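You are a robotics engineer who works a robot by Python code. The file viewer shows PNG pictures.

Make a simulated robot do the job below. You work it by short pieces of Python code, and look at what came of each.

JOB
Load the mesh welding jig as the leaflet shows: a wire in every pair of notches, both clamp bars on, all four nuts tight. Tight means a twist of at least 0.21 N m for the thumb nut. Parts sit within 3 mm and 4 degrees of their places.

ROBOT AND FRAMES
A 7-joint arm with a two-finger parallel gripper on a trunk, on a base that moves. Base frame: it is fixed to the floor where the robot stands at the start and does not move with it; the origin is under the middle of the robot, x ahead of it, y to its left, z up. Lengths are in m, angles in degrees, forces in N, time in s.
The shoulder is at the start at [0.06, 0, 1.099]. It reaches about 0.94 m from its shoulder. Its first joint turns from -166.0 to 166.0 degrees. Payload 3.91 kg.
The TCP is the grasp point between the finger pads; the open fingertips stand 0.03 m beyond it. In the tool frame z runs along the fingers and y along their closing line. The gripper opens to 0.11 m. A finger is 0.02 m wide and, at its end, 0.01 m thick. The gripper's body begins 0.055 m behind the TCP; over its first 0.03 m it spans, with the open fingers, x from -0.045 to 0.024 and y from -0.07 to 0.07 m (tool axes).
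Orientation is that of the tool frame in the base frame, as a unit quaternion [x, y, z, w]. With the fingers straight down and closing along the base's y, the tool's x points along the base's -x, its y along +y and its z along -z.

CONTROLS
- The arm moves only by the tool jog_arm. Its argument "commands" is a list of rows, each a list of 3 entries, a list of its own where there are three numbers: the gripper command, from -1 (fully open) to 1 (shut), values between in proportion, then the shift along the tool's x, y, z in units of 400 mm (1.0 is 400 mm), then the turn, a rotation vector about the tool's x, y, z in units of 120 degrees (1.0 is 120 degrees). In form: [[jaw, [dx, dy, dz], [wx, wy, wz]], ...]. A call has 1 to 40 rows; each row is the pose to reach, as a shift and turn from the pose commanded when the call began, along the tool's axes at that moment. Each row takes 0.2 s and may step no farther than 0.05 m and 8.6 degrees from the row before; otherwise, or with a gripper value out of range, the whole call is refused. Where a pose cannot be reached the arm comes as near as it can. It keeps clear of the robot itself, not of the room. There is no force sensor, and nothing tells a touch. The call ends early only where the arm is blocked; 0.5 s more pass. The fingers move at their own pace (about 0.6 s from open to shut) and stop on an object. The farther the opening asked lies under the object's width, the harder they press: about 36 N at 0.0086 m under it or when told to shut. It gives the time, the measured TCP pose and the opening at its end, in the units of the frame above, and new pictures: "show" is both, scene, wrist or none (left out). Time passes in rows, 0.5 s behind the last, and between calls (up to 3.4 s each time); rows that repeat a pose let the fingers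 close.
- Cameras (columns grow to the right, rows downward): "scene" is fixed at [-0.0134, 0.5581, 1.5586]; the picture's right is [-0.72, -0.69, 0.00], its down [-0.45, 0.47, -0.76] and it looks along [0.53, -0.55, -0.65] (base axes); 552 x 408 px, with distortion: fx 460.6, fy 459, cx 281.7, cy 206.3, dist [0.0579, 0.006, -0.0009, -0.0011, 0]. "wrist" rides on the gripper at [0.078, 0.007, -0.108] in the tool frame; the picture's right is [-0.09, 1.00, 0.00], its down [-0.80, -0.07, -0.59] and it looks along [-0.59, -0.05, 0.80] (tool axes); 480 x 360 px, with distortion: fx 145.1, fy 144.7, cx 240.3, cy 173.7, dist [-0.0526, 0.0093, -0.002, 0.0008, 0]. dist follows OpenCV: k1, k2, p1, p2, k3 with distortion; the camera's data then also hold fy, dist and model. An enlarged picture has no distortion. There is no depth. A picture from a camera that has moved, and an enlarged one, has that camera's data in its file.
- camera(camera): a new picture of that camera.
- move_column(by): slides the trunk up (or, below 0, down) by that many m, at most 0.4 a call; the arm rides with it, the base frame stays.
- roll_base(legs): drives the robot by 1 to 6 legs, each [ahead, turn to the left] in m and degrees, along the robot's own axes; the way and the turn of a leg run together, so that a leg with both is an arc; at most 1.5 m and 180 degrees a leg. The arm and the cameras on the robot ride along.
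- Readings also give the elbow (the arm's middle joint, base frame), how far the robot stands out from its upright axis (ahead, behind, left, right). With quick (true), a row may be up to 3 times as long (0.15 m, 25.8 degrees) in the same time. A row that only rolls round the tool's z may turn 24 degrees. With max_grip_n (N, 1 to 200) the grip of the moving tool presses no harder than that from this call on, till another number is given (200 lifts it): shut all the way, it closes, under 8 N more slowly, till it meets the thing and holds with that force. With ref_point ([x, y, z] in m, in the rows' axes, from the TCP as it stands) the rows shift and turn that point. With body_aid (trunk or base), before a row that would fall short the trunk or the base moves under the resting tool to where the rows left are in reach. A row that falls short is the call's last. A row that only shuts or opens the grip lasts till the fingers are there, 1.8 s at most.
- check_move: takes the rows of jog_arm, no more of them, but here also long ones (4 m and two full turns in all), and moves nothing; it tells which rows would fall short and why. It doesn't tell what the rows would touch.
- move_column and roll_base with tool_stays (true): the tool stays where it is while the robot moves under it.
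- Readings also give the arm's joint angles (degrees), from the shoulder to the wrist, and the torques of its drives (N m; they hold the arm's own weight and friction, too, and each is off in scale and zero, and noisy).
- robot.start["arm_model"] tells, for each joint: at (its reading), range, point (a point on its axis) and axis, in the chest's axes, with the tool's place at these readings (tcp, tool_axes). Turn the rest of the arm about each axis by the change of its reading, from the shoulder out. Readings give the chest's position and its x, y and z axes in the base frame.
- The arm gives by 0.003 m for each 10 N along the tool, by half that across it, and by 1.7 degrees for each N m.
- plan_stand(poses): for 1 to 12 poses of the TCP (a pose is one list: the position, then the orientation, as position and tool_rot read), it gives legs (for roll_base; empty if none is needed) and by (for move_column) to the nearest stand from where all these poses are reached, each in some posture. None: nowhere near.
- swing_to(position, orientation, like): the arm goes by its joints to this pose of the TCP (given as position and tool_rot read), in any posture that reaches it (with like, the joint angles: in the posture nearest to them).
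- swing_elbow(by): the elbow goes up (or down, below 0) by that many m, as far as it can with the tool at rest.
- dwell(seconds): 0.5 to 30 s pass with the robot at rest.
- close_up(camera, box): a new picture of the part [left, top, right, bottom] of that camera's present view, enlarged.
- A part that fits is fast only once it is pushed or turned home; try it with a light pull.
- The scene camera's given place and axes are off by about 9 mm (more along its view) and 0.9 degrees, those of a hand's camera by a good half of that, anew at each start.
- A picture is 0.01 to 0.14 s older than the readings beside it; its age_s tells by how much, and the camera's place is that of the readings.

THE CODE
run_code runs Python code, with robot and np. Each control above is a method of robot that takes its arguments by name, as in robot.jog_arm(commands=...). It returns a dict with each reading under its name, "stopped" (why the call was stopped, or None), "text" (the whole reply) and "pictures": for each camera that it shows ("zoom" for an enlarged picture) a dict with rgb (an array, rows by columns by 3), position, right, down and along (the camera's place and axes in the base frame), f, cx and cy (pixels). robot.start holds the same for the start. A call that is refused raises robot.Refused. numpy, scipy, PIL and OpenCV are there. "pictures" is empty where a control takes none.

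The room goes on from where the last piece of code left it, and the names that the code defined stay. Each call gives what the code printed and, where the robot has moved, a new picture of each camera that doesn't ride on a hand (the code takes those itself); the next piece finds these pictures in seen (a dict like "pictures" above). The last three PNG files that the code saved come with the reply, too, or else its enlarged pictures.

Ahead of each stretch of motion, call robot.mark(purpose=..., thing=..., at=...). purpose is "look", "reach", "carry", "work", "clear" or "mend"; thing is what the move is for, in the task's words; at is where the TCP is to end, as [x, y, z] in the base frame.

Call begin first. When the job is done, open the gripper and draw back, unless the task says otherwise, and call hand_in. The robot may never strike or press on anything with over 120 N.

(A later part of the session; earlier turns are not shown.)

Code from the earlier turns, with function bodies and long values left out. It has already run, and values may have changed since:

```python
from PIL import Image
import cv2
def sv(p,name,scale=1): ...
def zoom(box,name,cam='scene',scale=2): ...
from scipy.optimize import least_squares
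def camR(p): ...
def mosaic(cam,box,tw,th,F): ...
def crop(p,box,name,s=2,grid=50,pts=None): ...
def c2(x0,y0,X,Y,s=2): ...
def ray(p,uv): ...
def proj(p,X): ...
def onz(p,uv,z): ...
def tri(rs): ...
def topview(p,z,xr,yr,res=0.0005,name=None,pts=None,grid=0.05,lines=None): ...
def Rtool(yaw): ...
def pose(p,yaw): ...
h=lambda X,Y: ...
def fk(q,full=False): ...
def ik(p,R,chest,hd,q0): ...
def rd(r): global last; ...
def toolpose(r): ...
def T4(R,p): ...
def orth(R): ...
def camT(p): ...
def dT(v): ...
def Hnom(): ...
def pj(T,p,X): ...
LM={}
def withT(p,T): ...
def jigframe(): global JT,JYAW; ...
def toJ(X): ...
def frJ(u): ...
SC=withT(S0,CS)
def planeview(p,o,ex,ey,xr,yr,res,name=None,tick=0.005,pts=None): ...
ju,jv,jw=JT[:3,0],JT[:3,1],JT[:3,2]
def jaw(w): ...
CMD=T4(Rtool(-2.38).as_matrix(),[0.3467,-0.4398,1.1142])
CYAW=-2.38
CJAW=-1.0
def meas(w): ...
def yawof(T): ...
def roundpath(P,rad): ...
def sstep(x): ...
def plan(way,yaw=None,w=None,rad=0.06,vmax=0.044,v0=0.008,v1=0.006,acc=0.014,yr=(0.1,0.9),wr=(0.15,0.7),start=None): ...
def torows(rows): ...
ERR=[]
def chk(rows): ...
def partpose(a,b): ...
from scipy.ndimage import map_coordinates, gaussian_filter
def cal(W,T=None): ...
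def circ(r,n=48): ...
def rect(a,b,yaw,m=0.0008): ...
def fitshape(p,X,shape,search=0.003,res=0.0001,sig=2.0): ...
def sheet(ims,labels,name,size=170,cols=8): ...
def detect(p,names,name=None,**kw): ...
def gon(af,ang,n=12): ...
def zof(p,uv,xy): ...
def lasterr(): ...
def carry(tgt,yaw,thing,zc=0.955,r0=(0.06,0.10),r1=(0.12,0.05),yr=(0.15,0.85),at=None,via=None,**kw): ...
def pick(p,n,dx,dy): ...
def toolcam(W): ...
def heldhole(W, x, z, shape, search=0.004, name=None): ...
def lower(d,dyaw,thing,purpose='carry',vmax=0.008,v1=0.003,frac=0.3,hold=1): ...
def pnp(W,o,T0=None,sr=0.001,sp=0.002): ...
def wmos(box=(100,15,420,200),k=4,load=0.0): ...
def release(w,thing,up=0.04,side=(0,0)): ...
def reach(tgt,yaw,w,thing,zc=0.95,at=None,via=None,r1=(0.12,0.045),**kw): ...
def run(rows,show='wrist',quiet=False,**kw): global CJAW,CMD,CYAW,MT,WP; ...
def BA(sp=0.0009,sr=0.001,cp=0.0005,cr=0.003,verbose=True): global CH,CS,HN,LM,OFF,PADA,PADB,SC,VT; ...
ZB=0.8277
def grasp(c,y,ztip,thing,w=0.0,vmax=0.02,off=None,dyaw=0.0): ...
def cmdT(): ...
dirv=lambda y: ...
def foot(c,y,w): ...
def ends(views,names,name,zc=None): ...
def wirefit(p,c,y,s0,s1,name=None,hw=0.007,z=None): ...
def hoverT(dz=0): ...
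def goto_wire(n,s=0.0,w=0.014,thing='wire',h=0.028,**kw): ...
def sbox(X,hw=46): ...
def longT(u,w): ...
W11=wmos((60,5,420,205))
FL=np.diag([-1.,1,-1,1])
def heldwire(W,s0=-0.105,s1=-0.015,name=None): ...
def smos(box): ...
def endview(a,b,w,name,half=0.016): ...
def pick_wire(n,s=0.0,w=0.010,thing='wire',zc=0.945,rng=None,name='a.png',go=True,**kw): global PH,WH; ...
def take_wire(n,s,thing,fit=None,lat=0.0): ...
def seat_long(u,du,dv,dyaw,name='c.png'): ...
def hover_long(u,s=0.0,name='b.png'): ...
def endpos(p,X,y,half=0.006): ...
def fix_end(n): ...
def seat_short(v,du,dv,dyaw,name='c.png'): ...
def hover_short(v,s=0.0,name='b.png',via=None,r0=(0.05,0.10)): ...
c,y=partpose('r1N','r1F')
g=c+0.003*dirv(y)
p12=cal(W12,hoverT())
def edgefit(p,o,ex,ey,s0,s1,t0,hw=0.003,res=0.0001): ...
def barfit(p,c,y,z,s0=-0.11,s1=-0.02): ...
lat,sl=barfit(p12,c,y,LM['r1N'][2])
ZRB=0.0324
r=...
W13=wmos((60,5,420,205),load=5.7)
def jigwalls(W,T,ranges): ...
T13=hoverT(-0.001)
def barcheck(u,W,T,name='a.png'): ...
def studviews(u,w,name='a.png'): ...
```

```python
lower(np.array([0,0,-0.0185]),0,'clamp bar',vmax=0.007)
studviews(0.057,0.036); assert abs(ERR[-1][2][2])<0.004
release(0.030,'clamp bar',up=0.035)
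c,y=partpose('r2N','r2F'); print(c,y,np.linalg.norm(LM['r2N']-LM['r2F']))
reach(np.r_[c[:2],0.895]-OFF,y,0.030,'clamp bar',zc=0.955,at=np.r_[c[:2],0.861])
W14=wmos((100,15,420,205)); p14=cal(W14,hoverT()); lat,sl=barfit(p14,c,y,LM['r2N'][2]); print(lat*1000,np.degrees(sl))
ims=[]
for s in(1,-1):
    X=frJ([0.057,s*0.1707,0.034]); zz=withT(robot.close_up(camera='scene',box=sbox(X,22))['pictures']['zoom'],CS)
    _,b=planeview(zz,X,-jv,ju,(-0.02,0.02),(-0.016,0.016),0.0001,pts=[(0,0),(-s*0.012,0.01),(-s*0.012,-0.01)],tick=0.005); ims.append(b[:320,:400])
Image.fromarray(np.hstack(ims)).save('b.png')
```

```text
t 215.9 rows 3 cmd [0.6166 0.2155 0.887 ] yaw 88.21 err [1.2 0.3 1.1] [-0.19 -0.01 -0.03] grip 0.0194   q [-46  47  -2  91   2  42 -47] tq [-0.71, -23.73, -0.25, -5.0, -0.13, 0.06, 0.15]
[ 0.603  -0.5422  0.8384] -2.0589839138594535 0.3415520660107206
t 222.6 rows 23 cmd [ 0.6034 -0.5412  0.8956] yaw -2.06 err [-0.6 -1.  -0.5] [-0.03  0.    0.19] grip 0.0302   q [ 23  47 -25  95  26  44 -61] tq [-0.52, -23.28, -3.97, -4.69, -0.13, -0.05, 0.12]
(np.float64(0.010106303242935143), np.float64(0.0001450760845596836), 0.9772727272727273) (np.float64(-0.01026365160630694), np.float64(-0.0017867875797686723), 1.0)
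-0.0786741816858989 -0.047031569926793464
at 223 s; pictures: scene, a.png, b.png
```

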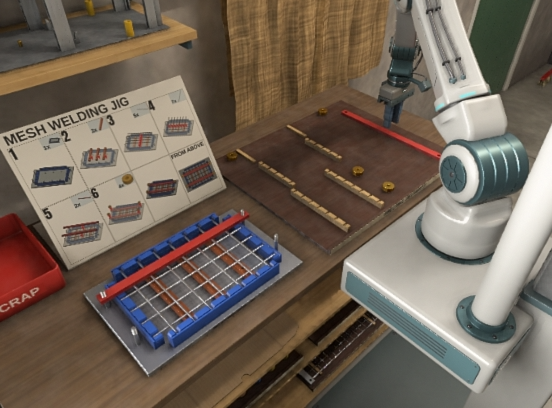

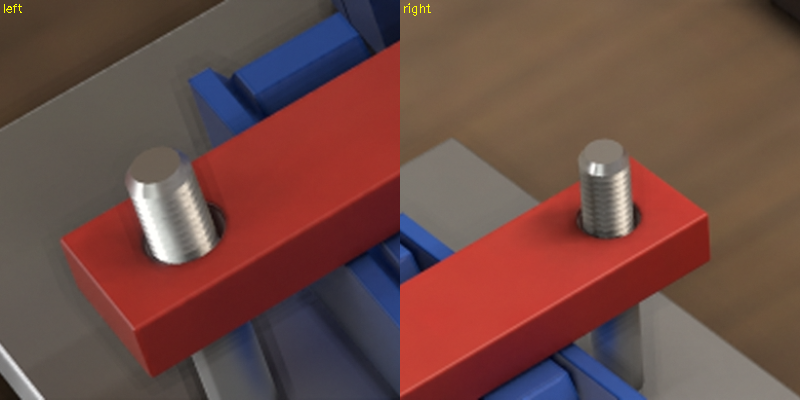

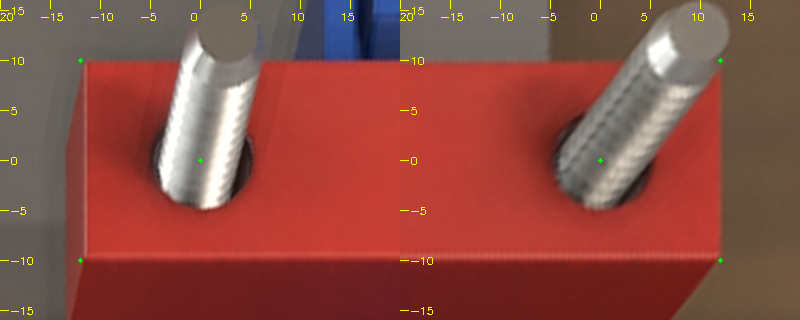

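```python
r=grasp(c+lat*dirv(y+90),y+np.degrees(sl),ZB+0.003,'clamp bar'); assert 0.016<r['grip_width']<0.022
r=carry(frJ([-0.057,0.0,0.060+ZRB])-OFF+[0.0003,0.0,0.0],JYAW+90.1,'clamp bar',zc=0.975,r0=(0.06,0.08),r1=(0.08,0.04),yr=(0.15,0.8),at=frJ([-0.057,0,0.024+ZRB]),vmax=0.036)
W15=wmos((100,5,380,205),load=5.7); T15=hoverT(0.0)
print('now',jigwalls(W15,T15,((-0.08,0.06),(-0.12,-0.03)))); barcheck(-0.057,W15,T15)
```

```text
t 224.1 rows 5 cmd [ 0.6034 -0.5413  0.8613] yaw -2.11 err [-0.9 -0.8 -0.3] [ 0.04  0.25 -0.15] grip 0.0193   q [ 24  51 -23  95  28  40 -61] tq [-0.44, -24.28, -4.42, -4.46, -0.1, -0.12, 0.1]
t 230.2 rows 28 cmd [0.5026 0.2163 0.9245] yaw 88.31 err [ 0.1 -0.4 -1.3] [ 0.05 -0.26 -0.18] grip 0.0193   q [-54  35   1 109  -1  36 -35] tq [0.12, -22.22, 0.32, -4.64, -0.1, 0.04, 0.03]
now [(np.float64(0.1123793096628184), np.float64(-0.0013832303846644067), 0.7971014492753623), (np.float64(-0.1108213040492319), np.float64(-0.0039230383812167355), 1.0)]
bar top w 0.07000023543163947
bar edges [[  10.3569   -3.7528  972.973 ]
 [  -9.721    -5.8401 1000.    ]]
hole 1 seen off u,v [-0.59 -0.42] per mm of height [ 0.79 -0.22]
hole -1 seen off u,v [-0.61  0.18] per mm of height [ 0.79 -0.73]
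at 230 s; pictures: scene, a.png
```

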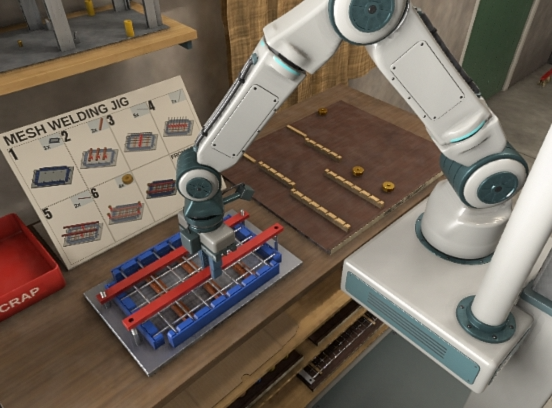

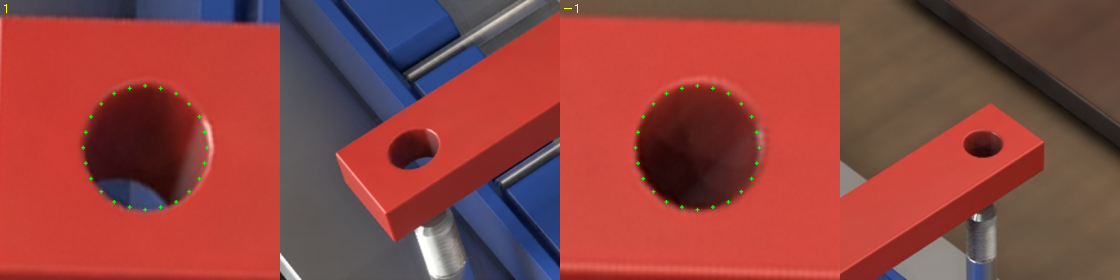

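```python
lower(JT[:3,:3]@np.array([0.0,0.0005,-0.0362]),-0.05,'clamp bar',frac=0.2,vmax=0.007)
studviews(-0.057,0.036)
X=LM['nut2']; zz=withT(robot.close_up(camera='scene',box=sbox(X-[0,0,0.006],14))['pictures']['zoom'],CS); sv(zz,'b.png',1.3)
o,d=ray(zz,proj(zz,X)); e=np.cross(d,[0,0,1]); e/=np.linalg.norm(e); fr=-np.r_[d[:2],0]/np.linalg.norm(d[:2])
planeview(zz,X+fr*0.0148,e,[0,0,1],(-0.02,0.02),(-0.02,0.005),0.00005,'c.png',tick=0.002);
```

```text
t 231.6 rows 6 cmd [0.5026 0.2168 0.8883] yaw 88.26 err [1.3 1.8 0.6] [ 0.04 -0.34 -0.12] grip 0.0193   q [-54  39   1 109  -2  32 -35] tq [0.14, -22.37, 0.74, -3.73, 0.06, -0.07, 0.05]
at 232 s; pictures: scene, a.png, b.png, c.png
```

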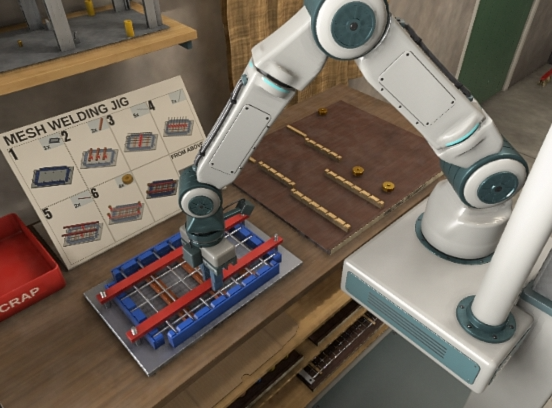

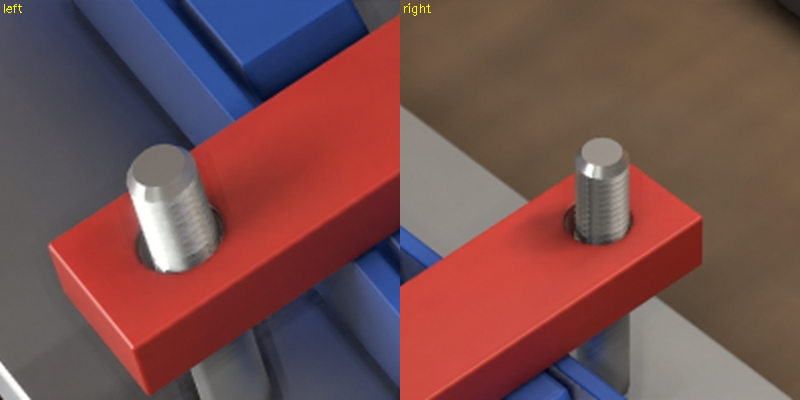

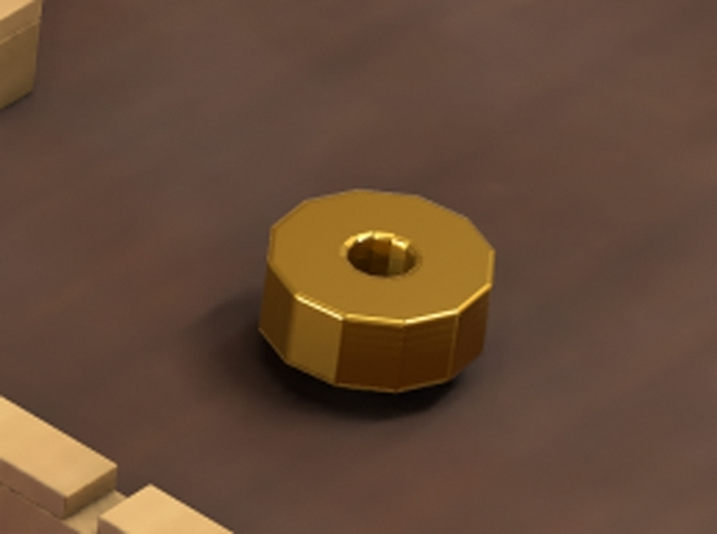

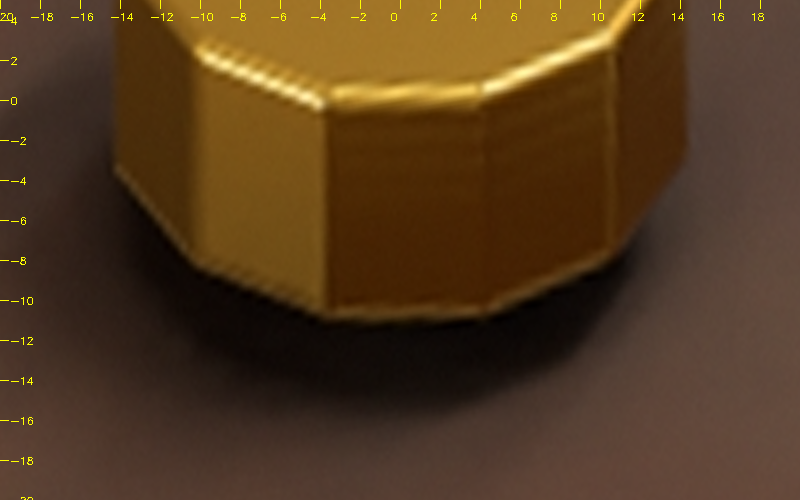

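```python
print('table back edge',onz(SC,c2(1200,60,0,172),0.82),onz(SC,c2(1200,60,330,8),0.82))
release(0.030,'clamp bar',up=0.035)
def nutfit(p,X,search=0.003):
    res=[]
    for a in range(0,30,3): res.append((fitshape(p,X,gon(0.0145,a),search=search,res=0.00015,sig=1.5)[3],a))
    a0=max(res)[1]; Y=fitshape(p,X,gon(0.0145,a0),search=search)[0]
    res=[(fitshape(p,Y,gon(0.0145,a),search=0.0005)[3],a) for a in np.arange(a0-2,a0+2.1,0.5)]; a=max(res)[1]
    Y,_,vis,sc=fitshape(p,Y,gon(0.0145,a),search=0.0005); return Y,a,vis,sc
def goto_nut(n,yaw,zc=0.95,h=0.03,**kw):
    global NY,NA
    X=LM[n]; reach(np.r_[X[:2],0.8633+h]-OFF,yaw,0.040,'thumb nut',zc=zc,at=np.r_[X[:2],0.8633],**kw)
    z=robot.close_up(camera='wrist',box=[200,115,280,175])['pictures']['zoom']; p=cal(z,hoverT())
    NY,NA,vis,sc=nutfit(p,X); print('nut off',(NY-X)*1000,'angle',NA,sc); sheet([vis,z['rgb'][:,60:420]],[n,''],'a.png',size=360)
goto_nut('nut2',94.0)
```

```text
table back edge [ 0.9548 -0.3937  0.82  ] [ 0.956 -0.528  0.82 ]
t 236.9 rows 18 cmd [ 0.5469 -0.3145  0.8939] yaw 94.00 err [-0.1 -0.2 -2.4] [ 0.01  0.16 -0.2 ] grip 0.0405   q [  19   29   -2  130    2   21 -119] tq [-0.59, -17.97, 0.11, -2.54, -0.14, -0.08, 0.14]
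nut off [0.4 1.3 0. ] angle 4.0 1.1306788217418484
at 237 s; pictures: scene, a.png
```

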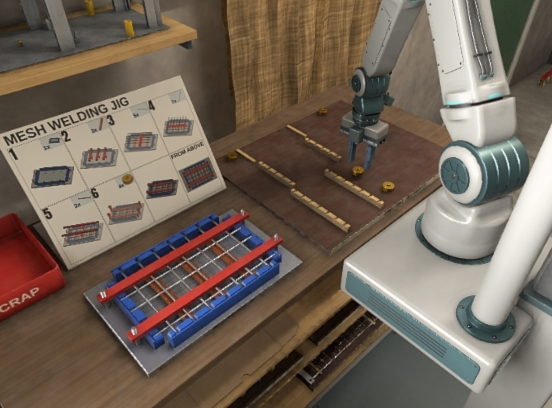

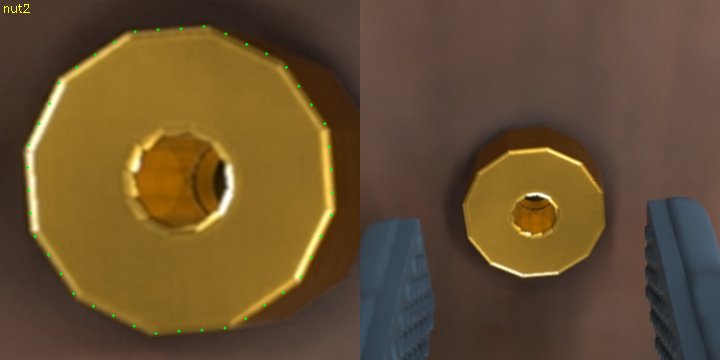

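```python
def take_nut(n,k=0.7):
    X=LM[n]; d=NY-X; ex=dirv(CYAW); d=d-(1-k)*(d@ex)*ex
    y=CYAW+((NA-CYAW+15)%30-15)
    r=grasp(X+d,y,0.8333,'thumb nut',w=0.0245); assert 0.026<r['grip_width']<0.031,r['grip_width']
    return heldnut()
def heldnut(zt=0.0186,name=None):
    z=robot.close_up(camera='wrist',box=[200,130,280,190])['pictures']['zoom']; p=withT(z,FL@CH)
    Y,_,vis,sc=fitshape(p,np.array([0,0,-zt]),gon(0.0145,0),search=0.003); t=(FL@np.r_[Y,1])[:3]
    if name: sheet([vis,z['rgb'][:,60:420]],['held',''],name,size=360)
    print('nut in tool',t*1000,sc); return t
def hover_nut(sn,yaw,t,zc=0.975,**kw):
    X=LM[sn]; R=Rtool(yaw).as_matrix(); tgt=X+[0,0,0.010+0.0346]-R@np.r_[t[:2],0]-OFF
    carry(tgt,yaw,'thumb nut',zc=zc,r0=(0.05,0.08),r1=(0.08,0.035),yr=(0.08,0.88),at=X+[0,0,0.0346],**kw)
    t=heldnut(name='a.png')
    Xn=X+[0,0,0.026]; zz=withT(robot.close_up(camera='scene',box=sbox(X+[0,0,0.01],20))['pictures']['zoom'],CS)
    a=zz['rgb'].copy()
    for k in range(12):
        an=np.radians(yaw+15+30*k)
        for dz in(0,-0.012):
            q=proj(zz,Xn+[0.015*np.cos(an),0.015*np.sin(an),dz]); cv2.circle(a,(int(q[0]*16),int(q[1]*16)),20,(0,255,0),-1,cv2.LINE_AA,4)
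    for X_ in(X,Xn): q=proj(zz,X_); cv2.circle(a,(int(q[0]*16),int(q[1]*16)),20,(0,255,0),-1,cv2.LINE_AA,4)
    Image.fromarray(a).resize((828,616),Image.BICUBIC).save('b.png')
    return t
tn=take_nut('nut2'); tn=hover_nut('sRN',194.0,tn)
```

```text
t 238.3 rows 5 cmd [ 0.5473 -0.3136  0.8639] yaw 94.00 err [ 0.1  0.  -2.1] [-0.07  0.23 -0.33] grip 0.0286   q [  19   34   -1  130    2   16 -119] tq [0.31, -18.26, 0.42, -2.45, -0.05, 0.08, 0.03]
nut in tool [ 0.6 -0.1 18.6] 1.0911881695939967
t 243.1 rows 22 cmd [0.4966 0.0455 0.9245] yaw 194.00 err [-0.9  1.4 -0.9] [ 0.01  0.23 -0.45] grip 0.0286   q [ -19   25   22  132  -21   26 -138] tq [-0.5, -16.28, 2.08, -3.08, -0.17, 0.0, 0.1]
nut in tool [ 0.9  0.  18.6] 0.7847910884507343
at 243 s; pictures: scene, a.png, b.png
```

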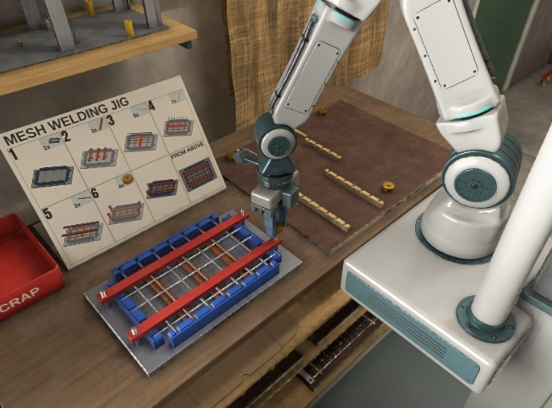

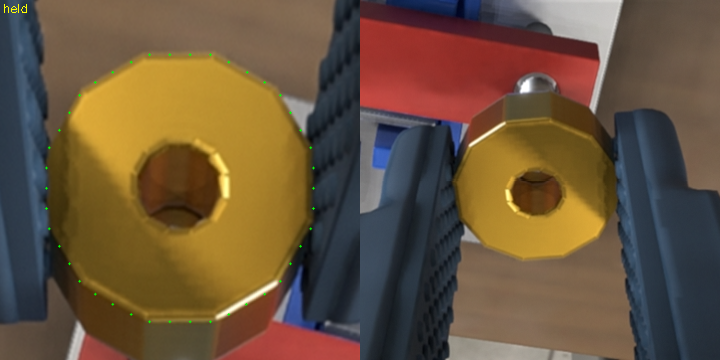

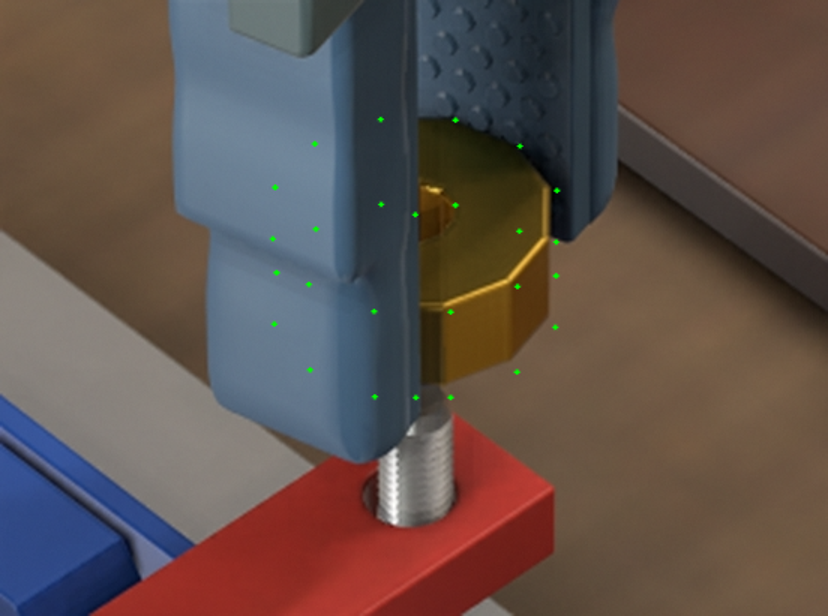

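```python
def nutalign(sn,t,name='a.png'):
    X=LM[sn]; T=hoverT(); z=robot.close_up(camera='wrist',box=[200,115,280,175])['pictures']['zoom']; p=cal(z,T)
    ex,ey=T[:3,0],T[:3,1]
    _,a=planeview(p,X,ey,ex,(-0.012,0.012),(-0.008,0.016),0.00006,pts=[(0,0),(0.004,0),(-0.004,0),(0.003*0.7,0.003*0.7),(-0.003*0.7,0.003*0.7),(0,0.003)],tick=0.002)
    Xn=(T@np.r_[t,1])[:3]; zz=withT(robot.close_up(camera='scene',box=sbox(X+[0,0,0.01],20))['pictures']['zoom'],CS)
    o,d=ray(zz,proj(zz,Xn)); e=np.cross(d,[0,0,1]); e/=np.linalg.norm(e); f=np.cross([0,0,1],e)
    pts=[]
    for k in range(12):
        an=np.radians(CYAW+15+30*k); v=0.015*np.array([np.cos(an),np.sin(an),0]); pts.append((v@e,v@f))
    _,b=planeview(zz,Xn,e,f,(-0.018,0.018),(-0.018,0.018),0.00009,pts=pts+[(0,0)],tick=0.002)
    _,c=planeview(zz,X,e,f,(-0.009,0.009),(-0.012,0.006),0.000045,pts=[(0,0),(-0.004,-0.003),(0.004,-0.003)],tick=0.002)
    Image.fromarray(np.hstack([a[:400,:400],b[:400,:400],c[:400,:400]])).save(name); print('predicted nut-stud',(Xn-X)*1000,'ey',ey,'ex',ex,'e',e,'f',f,'slope',d@f/-d[2])
    return ey,e,Xn-X
AL=nutalign('sRN',tn)
```

```text
predicted nut-stud [ 0.2408 -0.0292 25.9966] ey [ 0.2344 -0.9721 -0.0011] ex [ 0.9721  0.2344 -0.004 ] e [-0.7032 -0.711   0.    ] f [ 0.711  -0.7032  0.    ] slope 1.0814397337804476
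at 243 s; pictures: a.png
```

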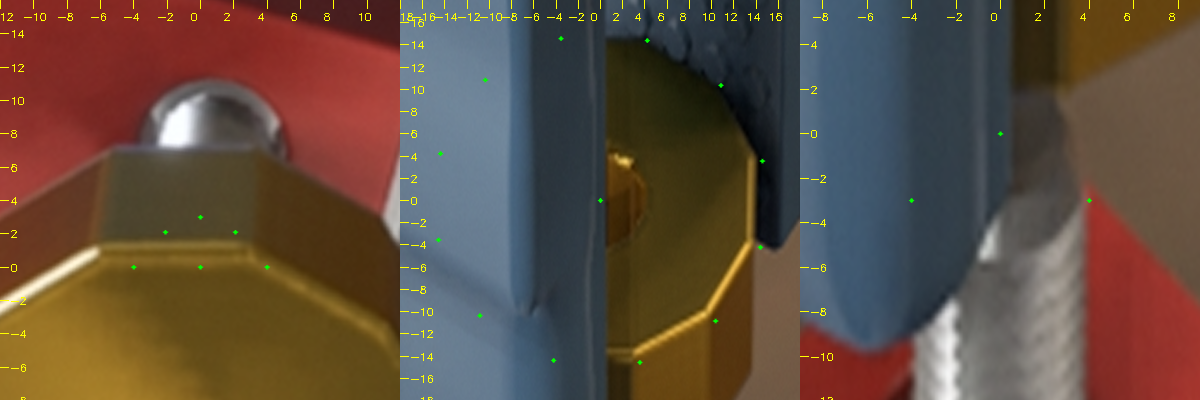

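```python
lower(np.array([-0.0006,-0.00025,-0.0136]),0,'thumb nut',frac=0.3,vmax=0.005)
print([v for k,v in last.items() if k.startswith('joints allow')])
def nutside(sn,name='b.png',wtop=0.064):
    X=LM[sn].copy(); X[2]=JT[2,3]; zz=withT(robot.close_up(camera='scene',box=sbox(X+[0,0,0.05],20))['pictures']['zoom'],CS)
    o,d=ray(zz,proj(zz,X)); e=np.cross(d,[0,0,1]); e/=np.linalg.norm(e); f=np.cross([0,0,1],e)
    _,b=planeview(zz,X,e,[0,0,1],(-0.028,0.028),(0.014,0.085),0.0001,tick=0.005,pts=[(0,0.048),(0,0.034)])
    if name: Image.fromarray(b).save(name)
    return b
def toolz(sn):
    """hand camera: bar end and stud seen in the bar's top plane"""
    z=robot.close_up(camera='wrist',box=[180,100,300,190])['pictures']['zoom']; return z
nutside('sRN'); tn2=heldnut(name='a.png')
```

```text
t 244.0 rows 3 cmd [0.496  0.0452 0.9109] yaw 194.00 err [-1.3  1.6 -0.5] [-0.07  0.15 -0.38] grip 0.0286   q [ -20   27   20  132  -23   24 -136] tq [-0.53, -16.79, 1.92, -2.85, -0.17, -0.07, 0.11]
[[360.0, -80.0]]
nut in tool [ 0.8  0.  18.6] 0.8525889555966669
at 244 s; pictures: scene, b.png, a.png
```

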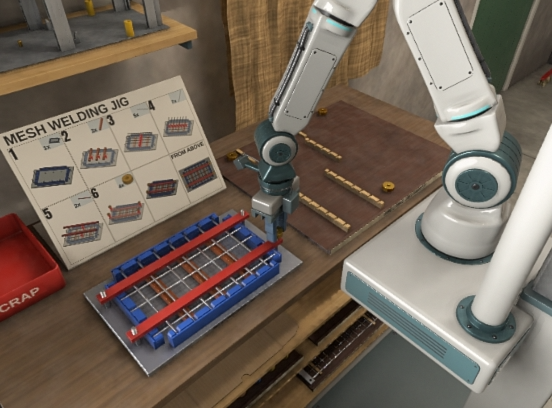

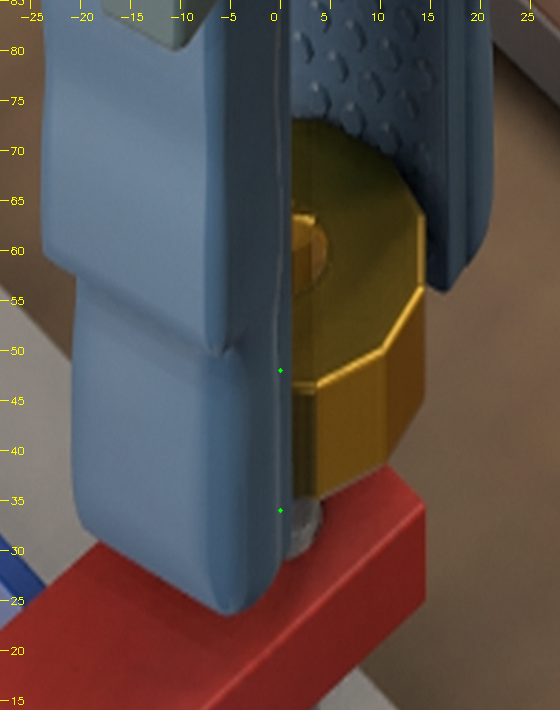

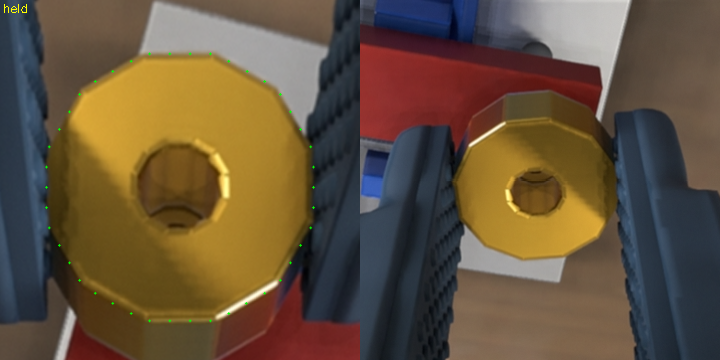

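```python
def nutw(sn,yaw=None,lo=0.046,hi=0.066):
    """height of the nut's top over the plate, from its 12 edges in the scene camera, nut on the stud's axis"""
    X=LM[sn].copy(); X[2]=JT[2,3]; zz=withT(robot.close_up(camera='scene',box=sbox(X+[0,0,0.05],20))['pictures']['zoom'],CS)
    f=np.sqrt(zz['rgb'].astype(np.float32)+4); gx=gaussian_filter(f,(2,2,0),order=(0,1,0)); gy=gaussian_filter(f,(2,2,0),order=(1,0,0))
    rgb=zz['rgb'].astype(float); gold=(rgb[...,1]>1.5*rgb[...,2])&(rgb[...,1]>0.5*rgb[...,0]); gold=cv2.dilate(gold.astype(np.uint8),np.ones((7,7)))
    best=[]
    for a in ([yaw] if yaw is not None else np.arange(0,30,1.5)):
        P,N=gon(0.0143,a); P3=np.c_[P,np.zeros(len(P))]; T3=np.c_[-N[:,1],N[:,0],np.zeros(len(P))]
        for w in np.arange(lo,hi,0.0001):
            u=proj(zz,X+P3+[0,0,w]); t=proj(zz,X+P3+[0,0,w]+T3*1e-4)-u; n=np.c_[t[:,1],-t[:,0]]; n/=np.linalg.norm(n,axis=1)[:,None]
            i=np.clip(np.round(u[:,1]).astype(int),0,f.shape[0]-1); j=np.clip(np.round(u[:,0]).astype(int),0,f.shape[1]-1)
            g=np.linalg.norm(gx[i,j]*n[:,:1]+gy[i,j]*n[:,1:],axis=1); best.append(((np.sqrt(g)*gold[i,j]).mean(),w,a))
    b=max(best); return round(b[1]*1000,1),round(float(b[2])%30,1),round(float(b[0]),2)
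print('before',nutw('sRN',CYAW),'cmd top w',(CMD[2,3]+OFF[2]-0.0186-JT[2,3])*1000)
lower(np.array([0,0,-0.003]),0,'thumb nut',purpose='work',vmax=0.003)
print('after',nutw('sRN',CYAW),'cmd top w',(CMD[2,3]+OFF[2]-0.0186-JT[2,3])*1000); nutside('sRN'); heldnut();
```

```text
before (np.float64(59.9), 14.0, 0.46) cmd top w 60.22690184161006
t 244.4 rows 1 cmd [0.496  0.0452 0.9079] yaw 194.00 err [-0.9  0.1 -1.8] [ 0.06  0.18 -0.34] grip 0.0286   q [ -20   27   20  132  -23   24 -136] tq [-0.34, -16.5, 1.99, -2.77, -0.12, -0.05, 0.1]
after (np.float64(57.8), 14.0, 0.47) cmd top w 57.22690184161006
nut in tool [ 0.8  0.  18.6] 0.8469994216514325
at 244 s; pictures: scene, b.png
```

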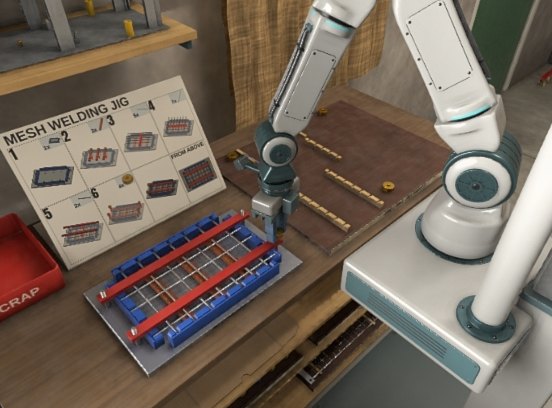

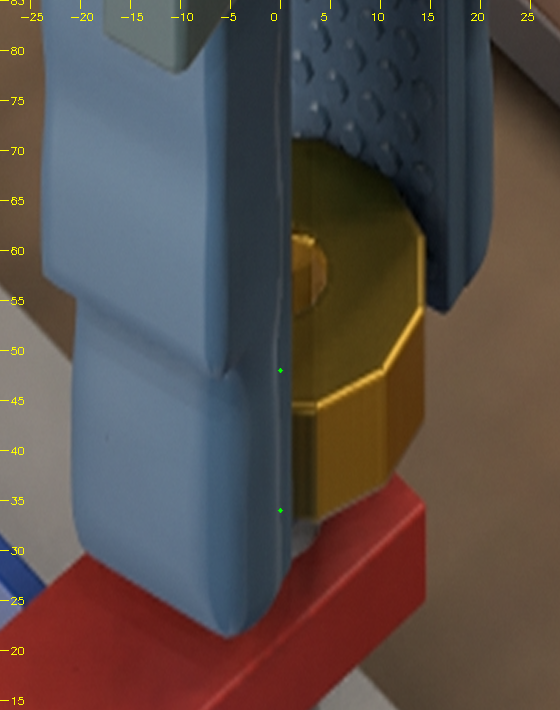

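```python
def turnrows(ang,dz,t=(0,0),j=None,step=23.0,start=None,ease=True):
    """turn clockwise (seen from above) by ang about the point t of the tool, sinking dz"""
    p0,y0,j0=start if start is not None else (CMD[:3,3].copy(),CYAW,CJAW); j=j0 if j is None else j
    ax=p0+Rtool(y0).as_matrix()@np.r_[t[:2],0]; n=int(np.ceil(abs(ang)/step))
    if ease and n>=4:
        n=int(np.ceil(abs(ang)/step+1)); s=np.ones(n); s[0]=s[-1]=0.5
    else: s=np.ones(n)
    fr=np.cumsum(s)/s.sum(); rows=[]
    for f in fr:
        y=y0-ang*f; rows.append((ax-Rtool(y).as_matrix()@np.r_[t[:2],0]-[0,0,dz*f],y,j))
    return rows
rows=turnrows(300,0.0015,tn2)
print(robot.check_move(commands=torows(rows))['text'])
robot.mark(purpose='work',thing='thumb nut',at=[float(v) for v in rows[-1][0]])
try: run(rows)
except robot.Refused as e: print('refused',e)
print('after',nutw('sRN',CYAW),'cmd top w',(CMD[2,3]+OFF[2]-0.0186-JT[2,3])*1000); nutside('sRN'); heldnut(name='a.png');
```

```text
every row is in reach
t 247.9 rows 15 cmd [0.4965 0.0446 0.9064] yaw -106.00 err [-0.9  0.1 -1.6] [0.19 0.06 0.17] grip 0.0286   q [-83  39 -53 132  57  36  89] tq [0.15, -16.33, -5.64, -2.37, -0.11, -0.09, -0.02]
after (np.float64(55.3), 14.0, 0.47) cmd top w 55.72690184161011
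nut in tool [ 1.1  0.2 18.6] 0.8426822610454985
at 248 s; pictures: scene, b.png, a.png
```

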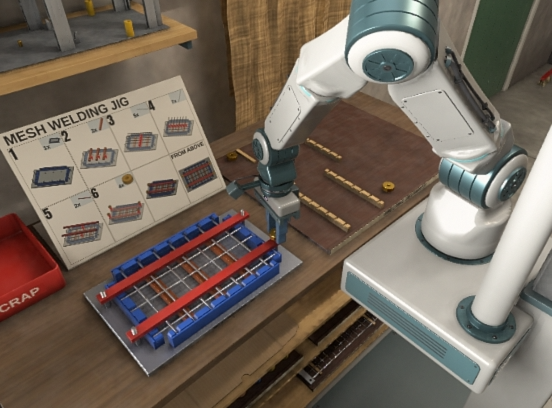

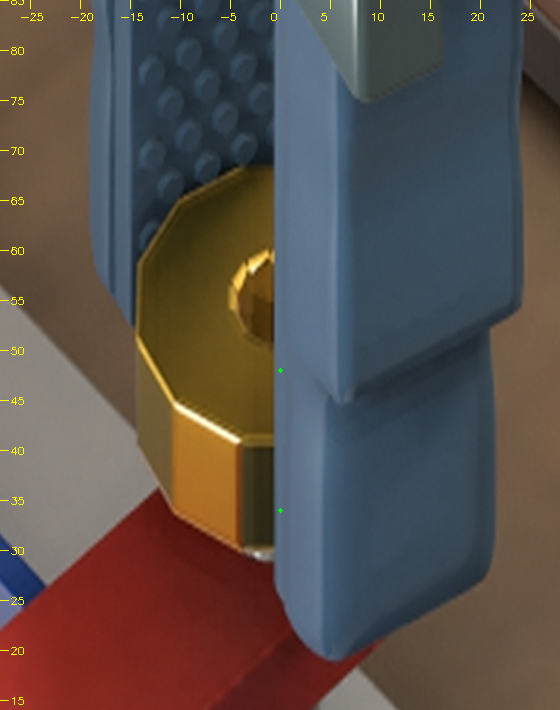

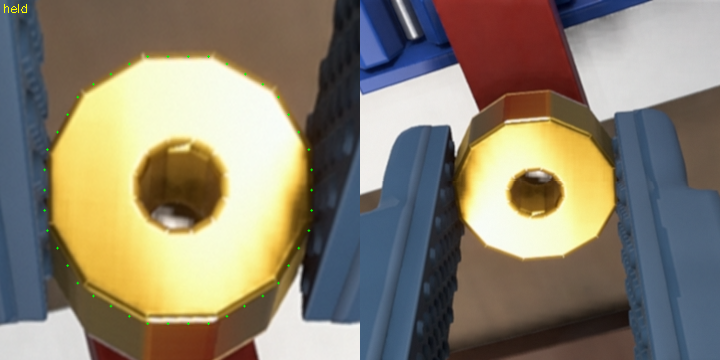

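```python
print([v for k,v in last.items() if k.startswith('joints allow')],last['elbow'])
AXIS=CMD[:3,3]+CMD[:3,:3]@np.r_[0.0009,0,0]; print('axis (cmd frame)',AXIS,'stud-OFF',LM['sRN']-OFF)
def unwind(ang,axis,dz=0.0,w=0.038):
    p,y=CMD[:3,3].copy(),CYAW; rows=[(p,y,jaw(w))]
    rr=turnrows(-ang,dz,start=(p,y,jaw(w))); n=len(rr)
    for k,(q,yy,j) in enumerate(rr):
        q=q.copy(); q[:2]=p[:2]+(axis[:2]-p[:2])*min(1,(k+1)/4); rows.append((q,yy,j))
    robot.mark(purpose='work',thing='thumb nut',at=[float(v) for v in rows[-1][0]]); return run(rows)
unwind(330,AXIS)
print([v for k,v in last.items() if k.startswith('joints allow')])
print('free',nutw('sRN'),'cmd top w',(CMD[2,3]+OFF[2]-0.0186-JT[2,3])*1000,'yaw mod 30',CYAW%30); nutside('sRN'); heldnut(name='a.png');
```

```text
[[90.0, -360.0]] [0.2755, 0.0789, 1.3833]
axis (cmd frame) [0.4968 0.0455 0.9064] stud-OFF [0.4971 0.0457 0.8799]
t 251.9 rows 17 cmd [0.4968 0.0455 0.9064] yaw 224.00 err [-0.8  0.6 -1.5] [-0.06 -0.19  0.34] grip 0.038   q [ -14   29   27  132  -33   25 -158] tq [0.02, -15.73, 3.42, -2.85, -0.07, 0.06, 0.07]
[[360.0, -50.0]]
free (np.float64(54.2), 13.5, 0.38) cmd top w 55.72690184161011 yaw mod 30 14.0
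nut in tool [ 1.1 -0.2 18.6] 0.7982798805909626
at 252 s; pictures: scene, b.png, a.png
```

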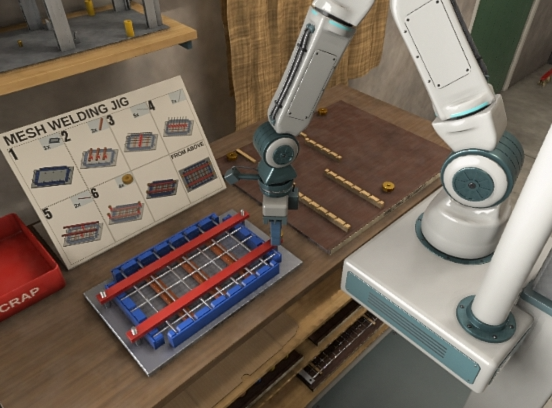

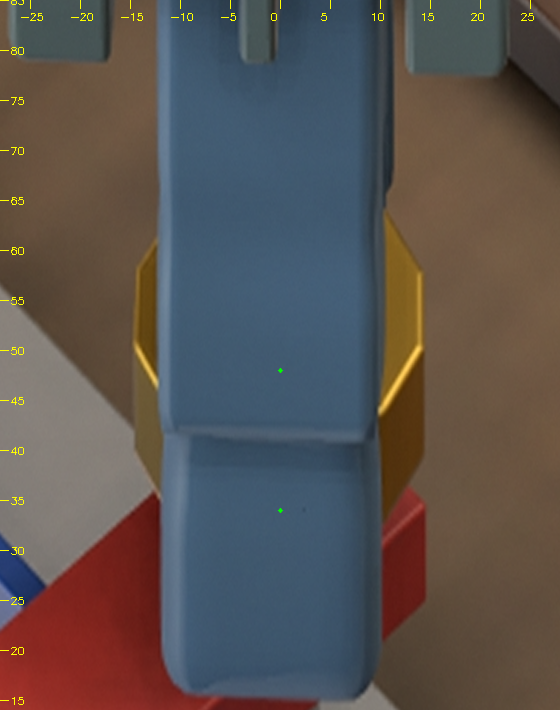

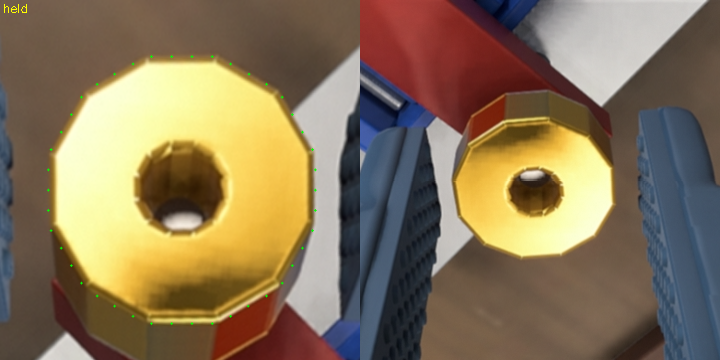

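```python
def stroke(ang,dz,push=0.0,w=0.0245,pre=True,step=23.0):
    p,y=CMD[:3,3].copy(),CYAW; rows=[(p,y,jaw(w))] if pre else []
    rr=turnrows(ang,dz,start=(p,y,jaw(w)),step=step)
    rows+=[(q-[0,0,push*min(1,(k+1)/2)],yy,j) for k,(q,yy,j) in enumerate(rr)]
    robot.mark(purpose='work',thing='thumb nut',at=[float(v) for v in rows[-1][0]]); return run(rows)
def cmdtop(): return round(float((CMD[2,3]+OFF[2]-0.0186-JT[2,3])*1000),2)
stroke(330,0.0013,0.0012)
print('held',nutw('sRN',CYAW),'cmd top w',cmdtop()); nutside('sRN'); heldnut(name='a.png');
```

```text
t 255.9 rows 17 cmd [0.4968 0.0455 0.9039] yaw -106.00 err [-1.2  1.1 -0.7] [ 0.13 -0.1  -0.06] grip 0.0287   q [-82  38 -52 132  57  35  89] tq [-0.45, -15.0, -5.09, -2.4, 0.19, -0.03, 0.11]
held (np.float64(53.5), 14.0, 0.45) cmd top w 53.23
nut in tool [ 1.  -0.7 18.6] 0.7780729604382564
at 256 s; pictures: scene, b.png, a.png
```

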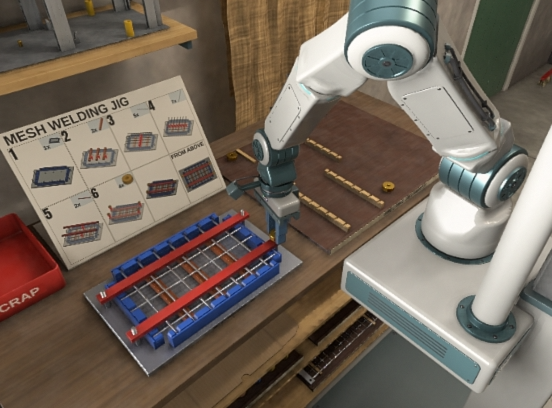

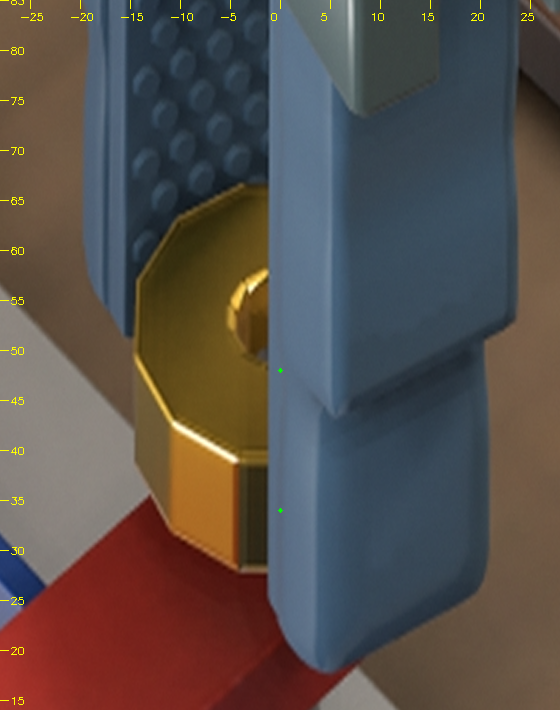

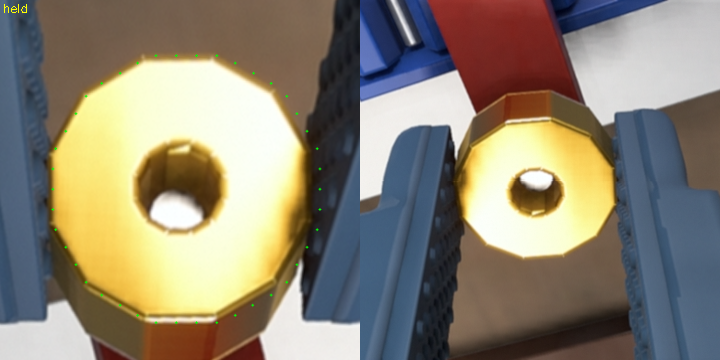

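```python
unwind(330,AXIS,dz=-0.0002)
stroke(360,0.00125)
print('held',nutw('sRN',CYAW),'cmd top w',cmdtop())
def barw(u,s):
    """height of the clamp bar's top at the end s, from its near top edge in the scene camera"""
    X=frJ([u,s*0.15,0.034]); zz=withT(robot.close_up(camera='scene',box=sbox(X,24))['pictures']['zoom'],CS)
    _,b=planeview(zz,frJ([u-0.01,0,0]),-jv,jw,(-s*0.16-0.03,-s*0.16+0.03),(0.018,0.048),0.0001,tick=0.005,pts=[(-s*0.16+d,w) for d in(-0.02,0,0.02) for w in(0.024,0.034)]); return b[:300,:600]
Image.fromarray(np.vstack([barw(-0.057,1),barw(-0.057,-1)])).save('a.png'); nutside('sRN');
```

```text
t 260.0 rows 17 cmd [0.4968 0.0455 0.9041] yaw 224.00 err [-0.   0.3 -0.9] [ 0.05  0.06 -0.01] grip 0.0375   q [ -12   30   29  132  -35   25 -156] tq [-0.69, -16.04, 3.2, -2.86, -0.16, 0.01, 0.14]
t 264.2 rows 18 cmd [0.4968 0.0455 0.9029] yaw -136.00 err [-0.2  0.8 -0.6] [ 0.08 -0.1   0.05] grip 0.0285   q [-86  43 -58 132  63  40 115] tq [-0.26, -16.16, -6.52, -2.6, 0.01, -0.03, 0.05]
held (np.float64(51.9), 14.0, 0.41) cmd top w 52.18
at 264 s; pictures: scene, a.png, b.png
```

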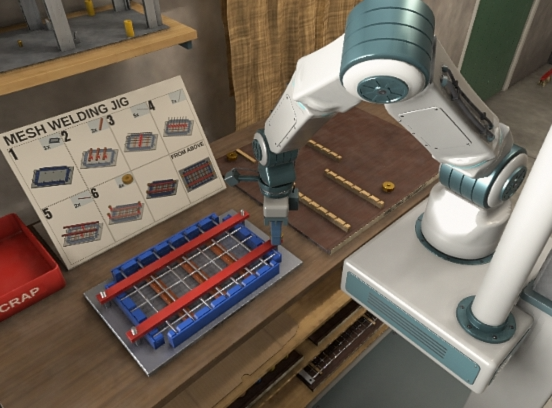

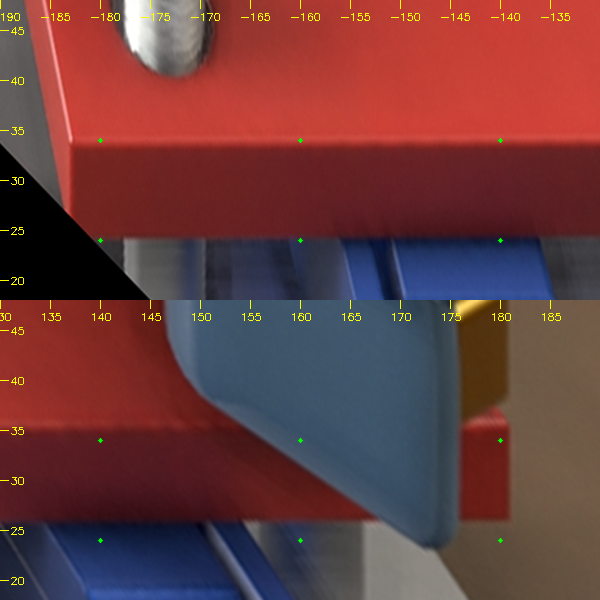

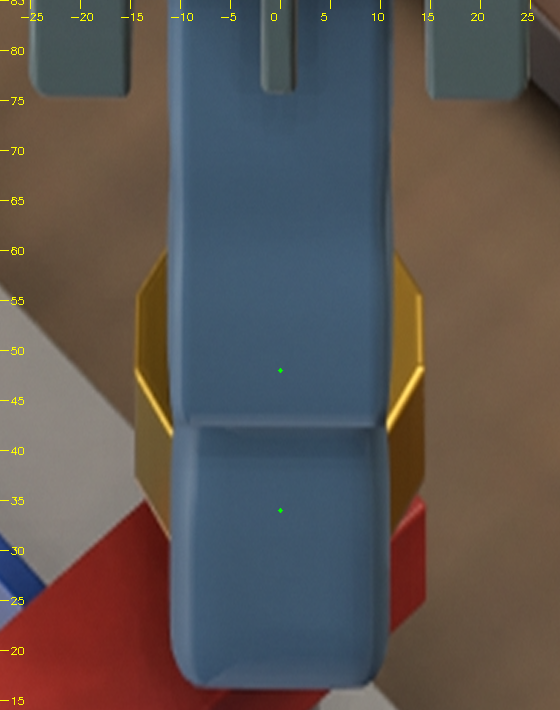

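```python
W=wmos((160,30,360,190)); p=cal(W,hoverT())
for t0,w in((-0.047,0.034),(-0.067,0.034)): print(edgefit(p,frJ([0,-0.135,w]),jv,ju,-0.015,0.025,t0,hw=0.0025))
planeview(p,frJ([-0.057,-0.1707,0.034]),-jv,ju,(-0.09,0.03),(-0.04,0.04),0.00012,'a.png',pts=[(0,0),(0.012,0.01),(0.012,-0.01),(-0.05,0.01),(-0.05,-0.01)],tick=0.01);
```

```text
(np.float64(-0.045948817704757644), np.float64(-0.0027340937935575404), 0.9473684210526315)
(np.float64(-0.06583235634533766), np.float64(-0.002031109956245223), 0.631578947368421)
at 264 s; pictures: a.png
```

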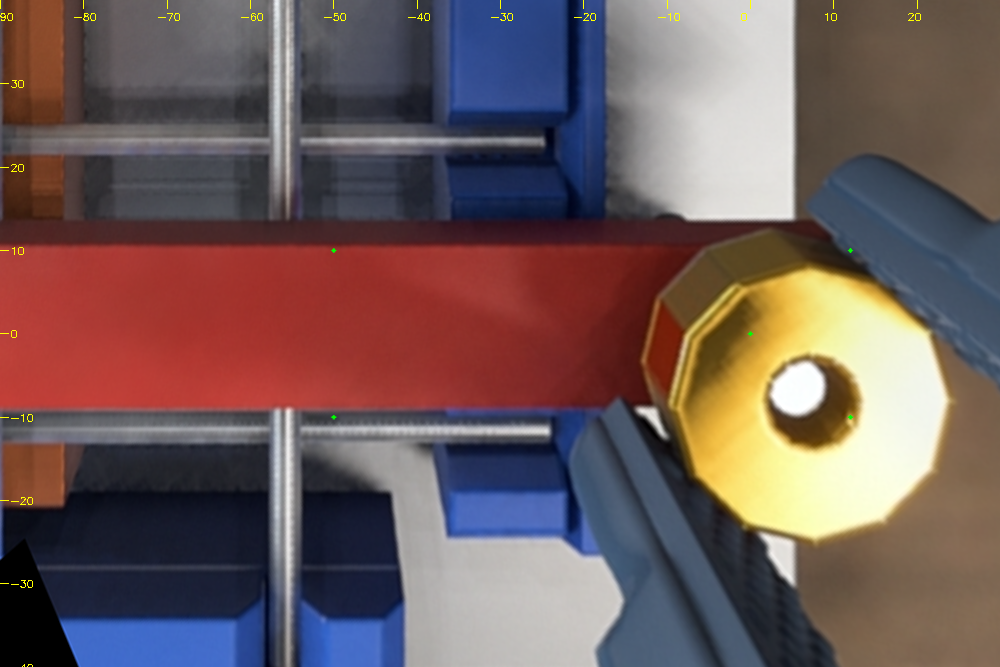

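```python
unwind(360,AXIS,dz=0.0)
print('free',nutw('sRN',CYAW))
stroke(300,0.00105)
print('held',nutw('sRN',CYAW),'cmd top w',cmdtop())
Image.fromarray(np.vstack([barw(-0.057,1),barw(-0.057,-1)])).save('a.png'); heldnut(name='b.png');
```

```text
t 268.4 rows 18 cmd [0.4968 0.0455 0.9029] yaw 224.00 err [-0.6  1.1 -1.2] [ 0.08 -0.36  0.08] grip 0.0375   q [ -14   30   28  133  -35   24 -155] tq [-0.14, -15.79, 3.4, -2.34, -0.1, 0.08, 0.08]
free (np.float64(51.9), 14.0, 0.39)
t 272.2 rows 16 cmd [0.4968 0.0455 0.9018] yaw -76.00 err [-0.8  0.3 -0.9] [ 0.07 -0.13 -0.09] grip 0.0286   q [-77  36 -45 133  52  31  64] tq [-0.1, -15.7, -4.2, -2.57, 0.07, 0.34, 0.04]
held (np.float64(50.9), 14.0, 0.6) cmd top w 51.13
nut in tool [ 1.  -0.2 18.6] 0.7974437687644015
at 272 s; pictures: scene, a.png, b.png
```

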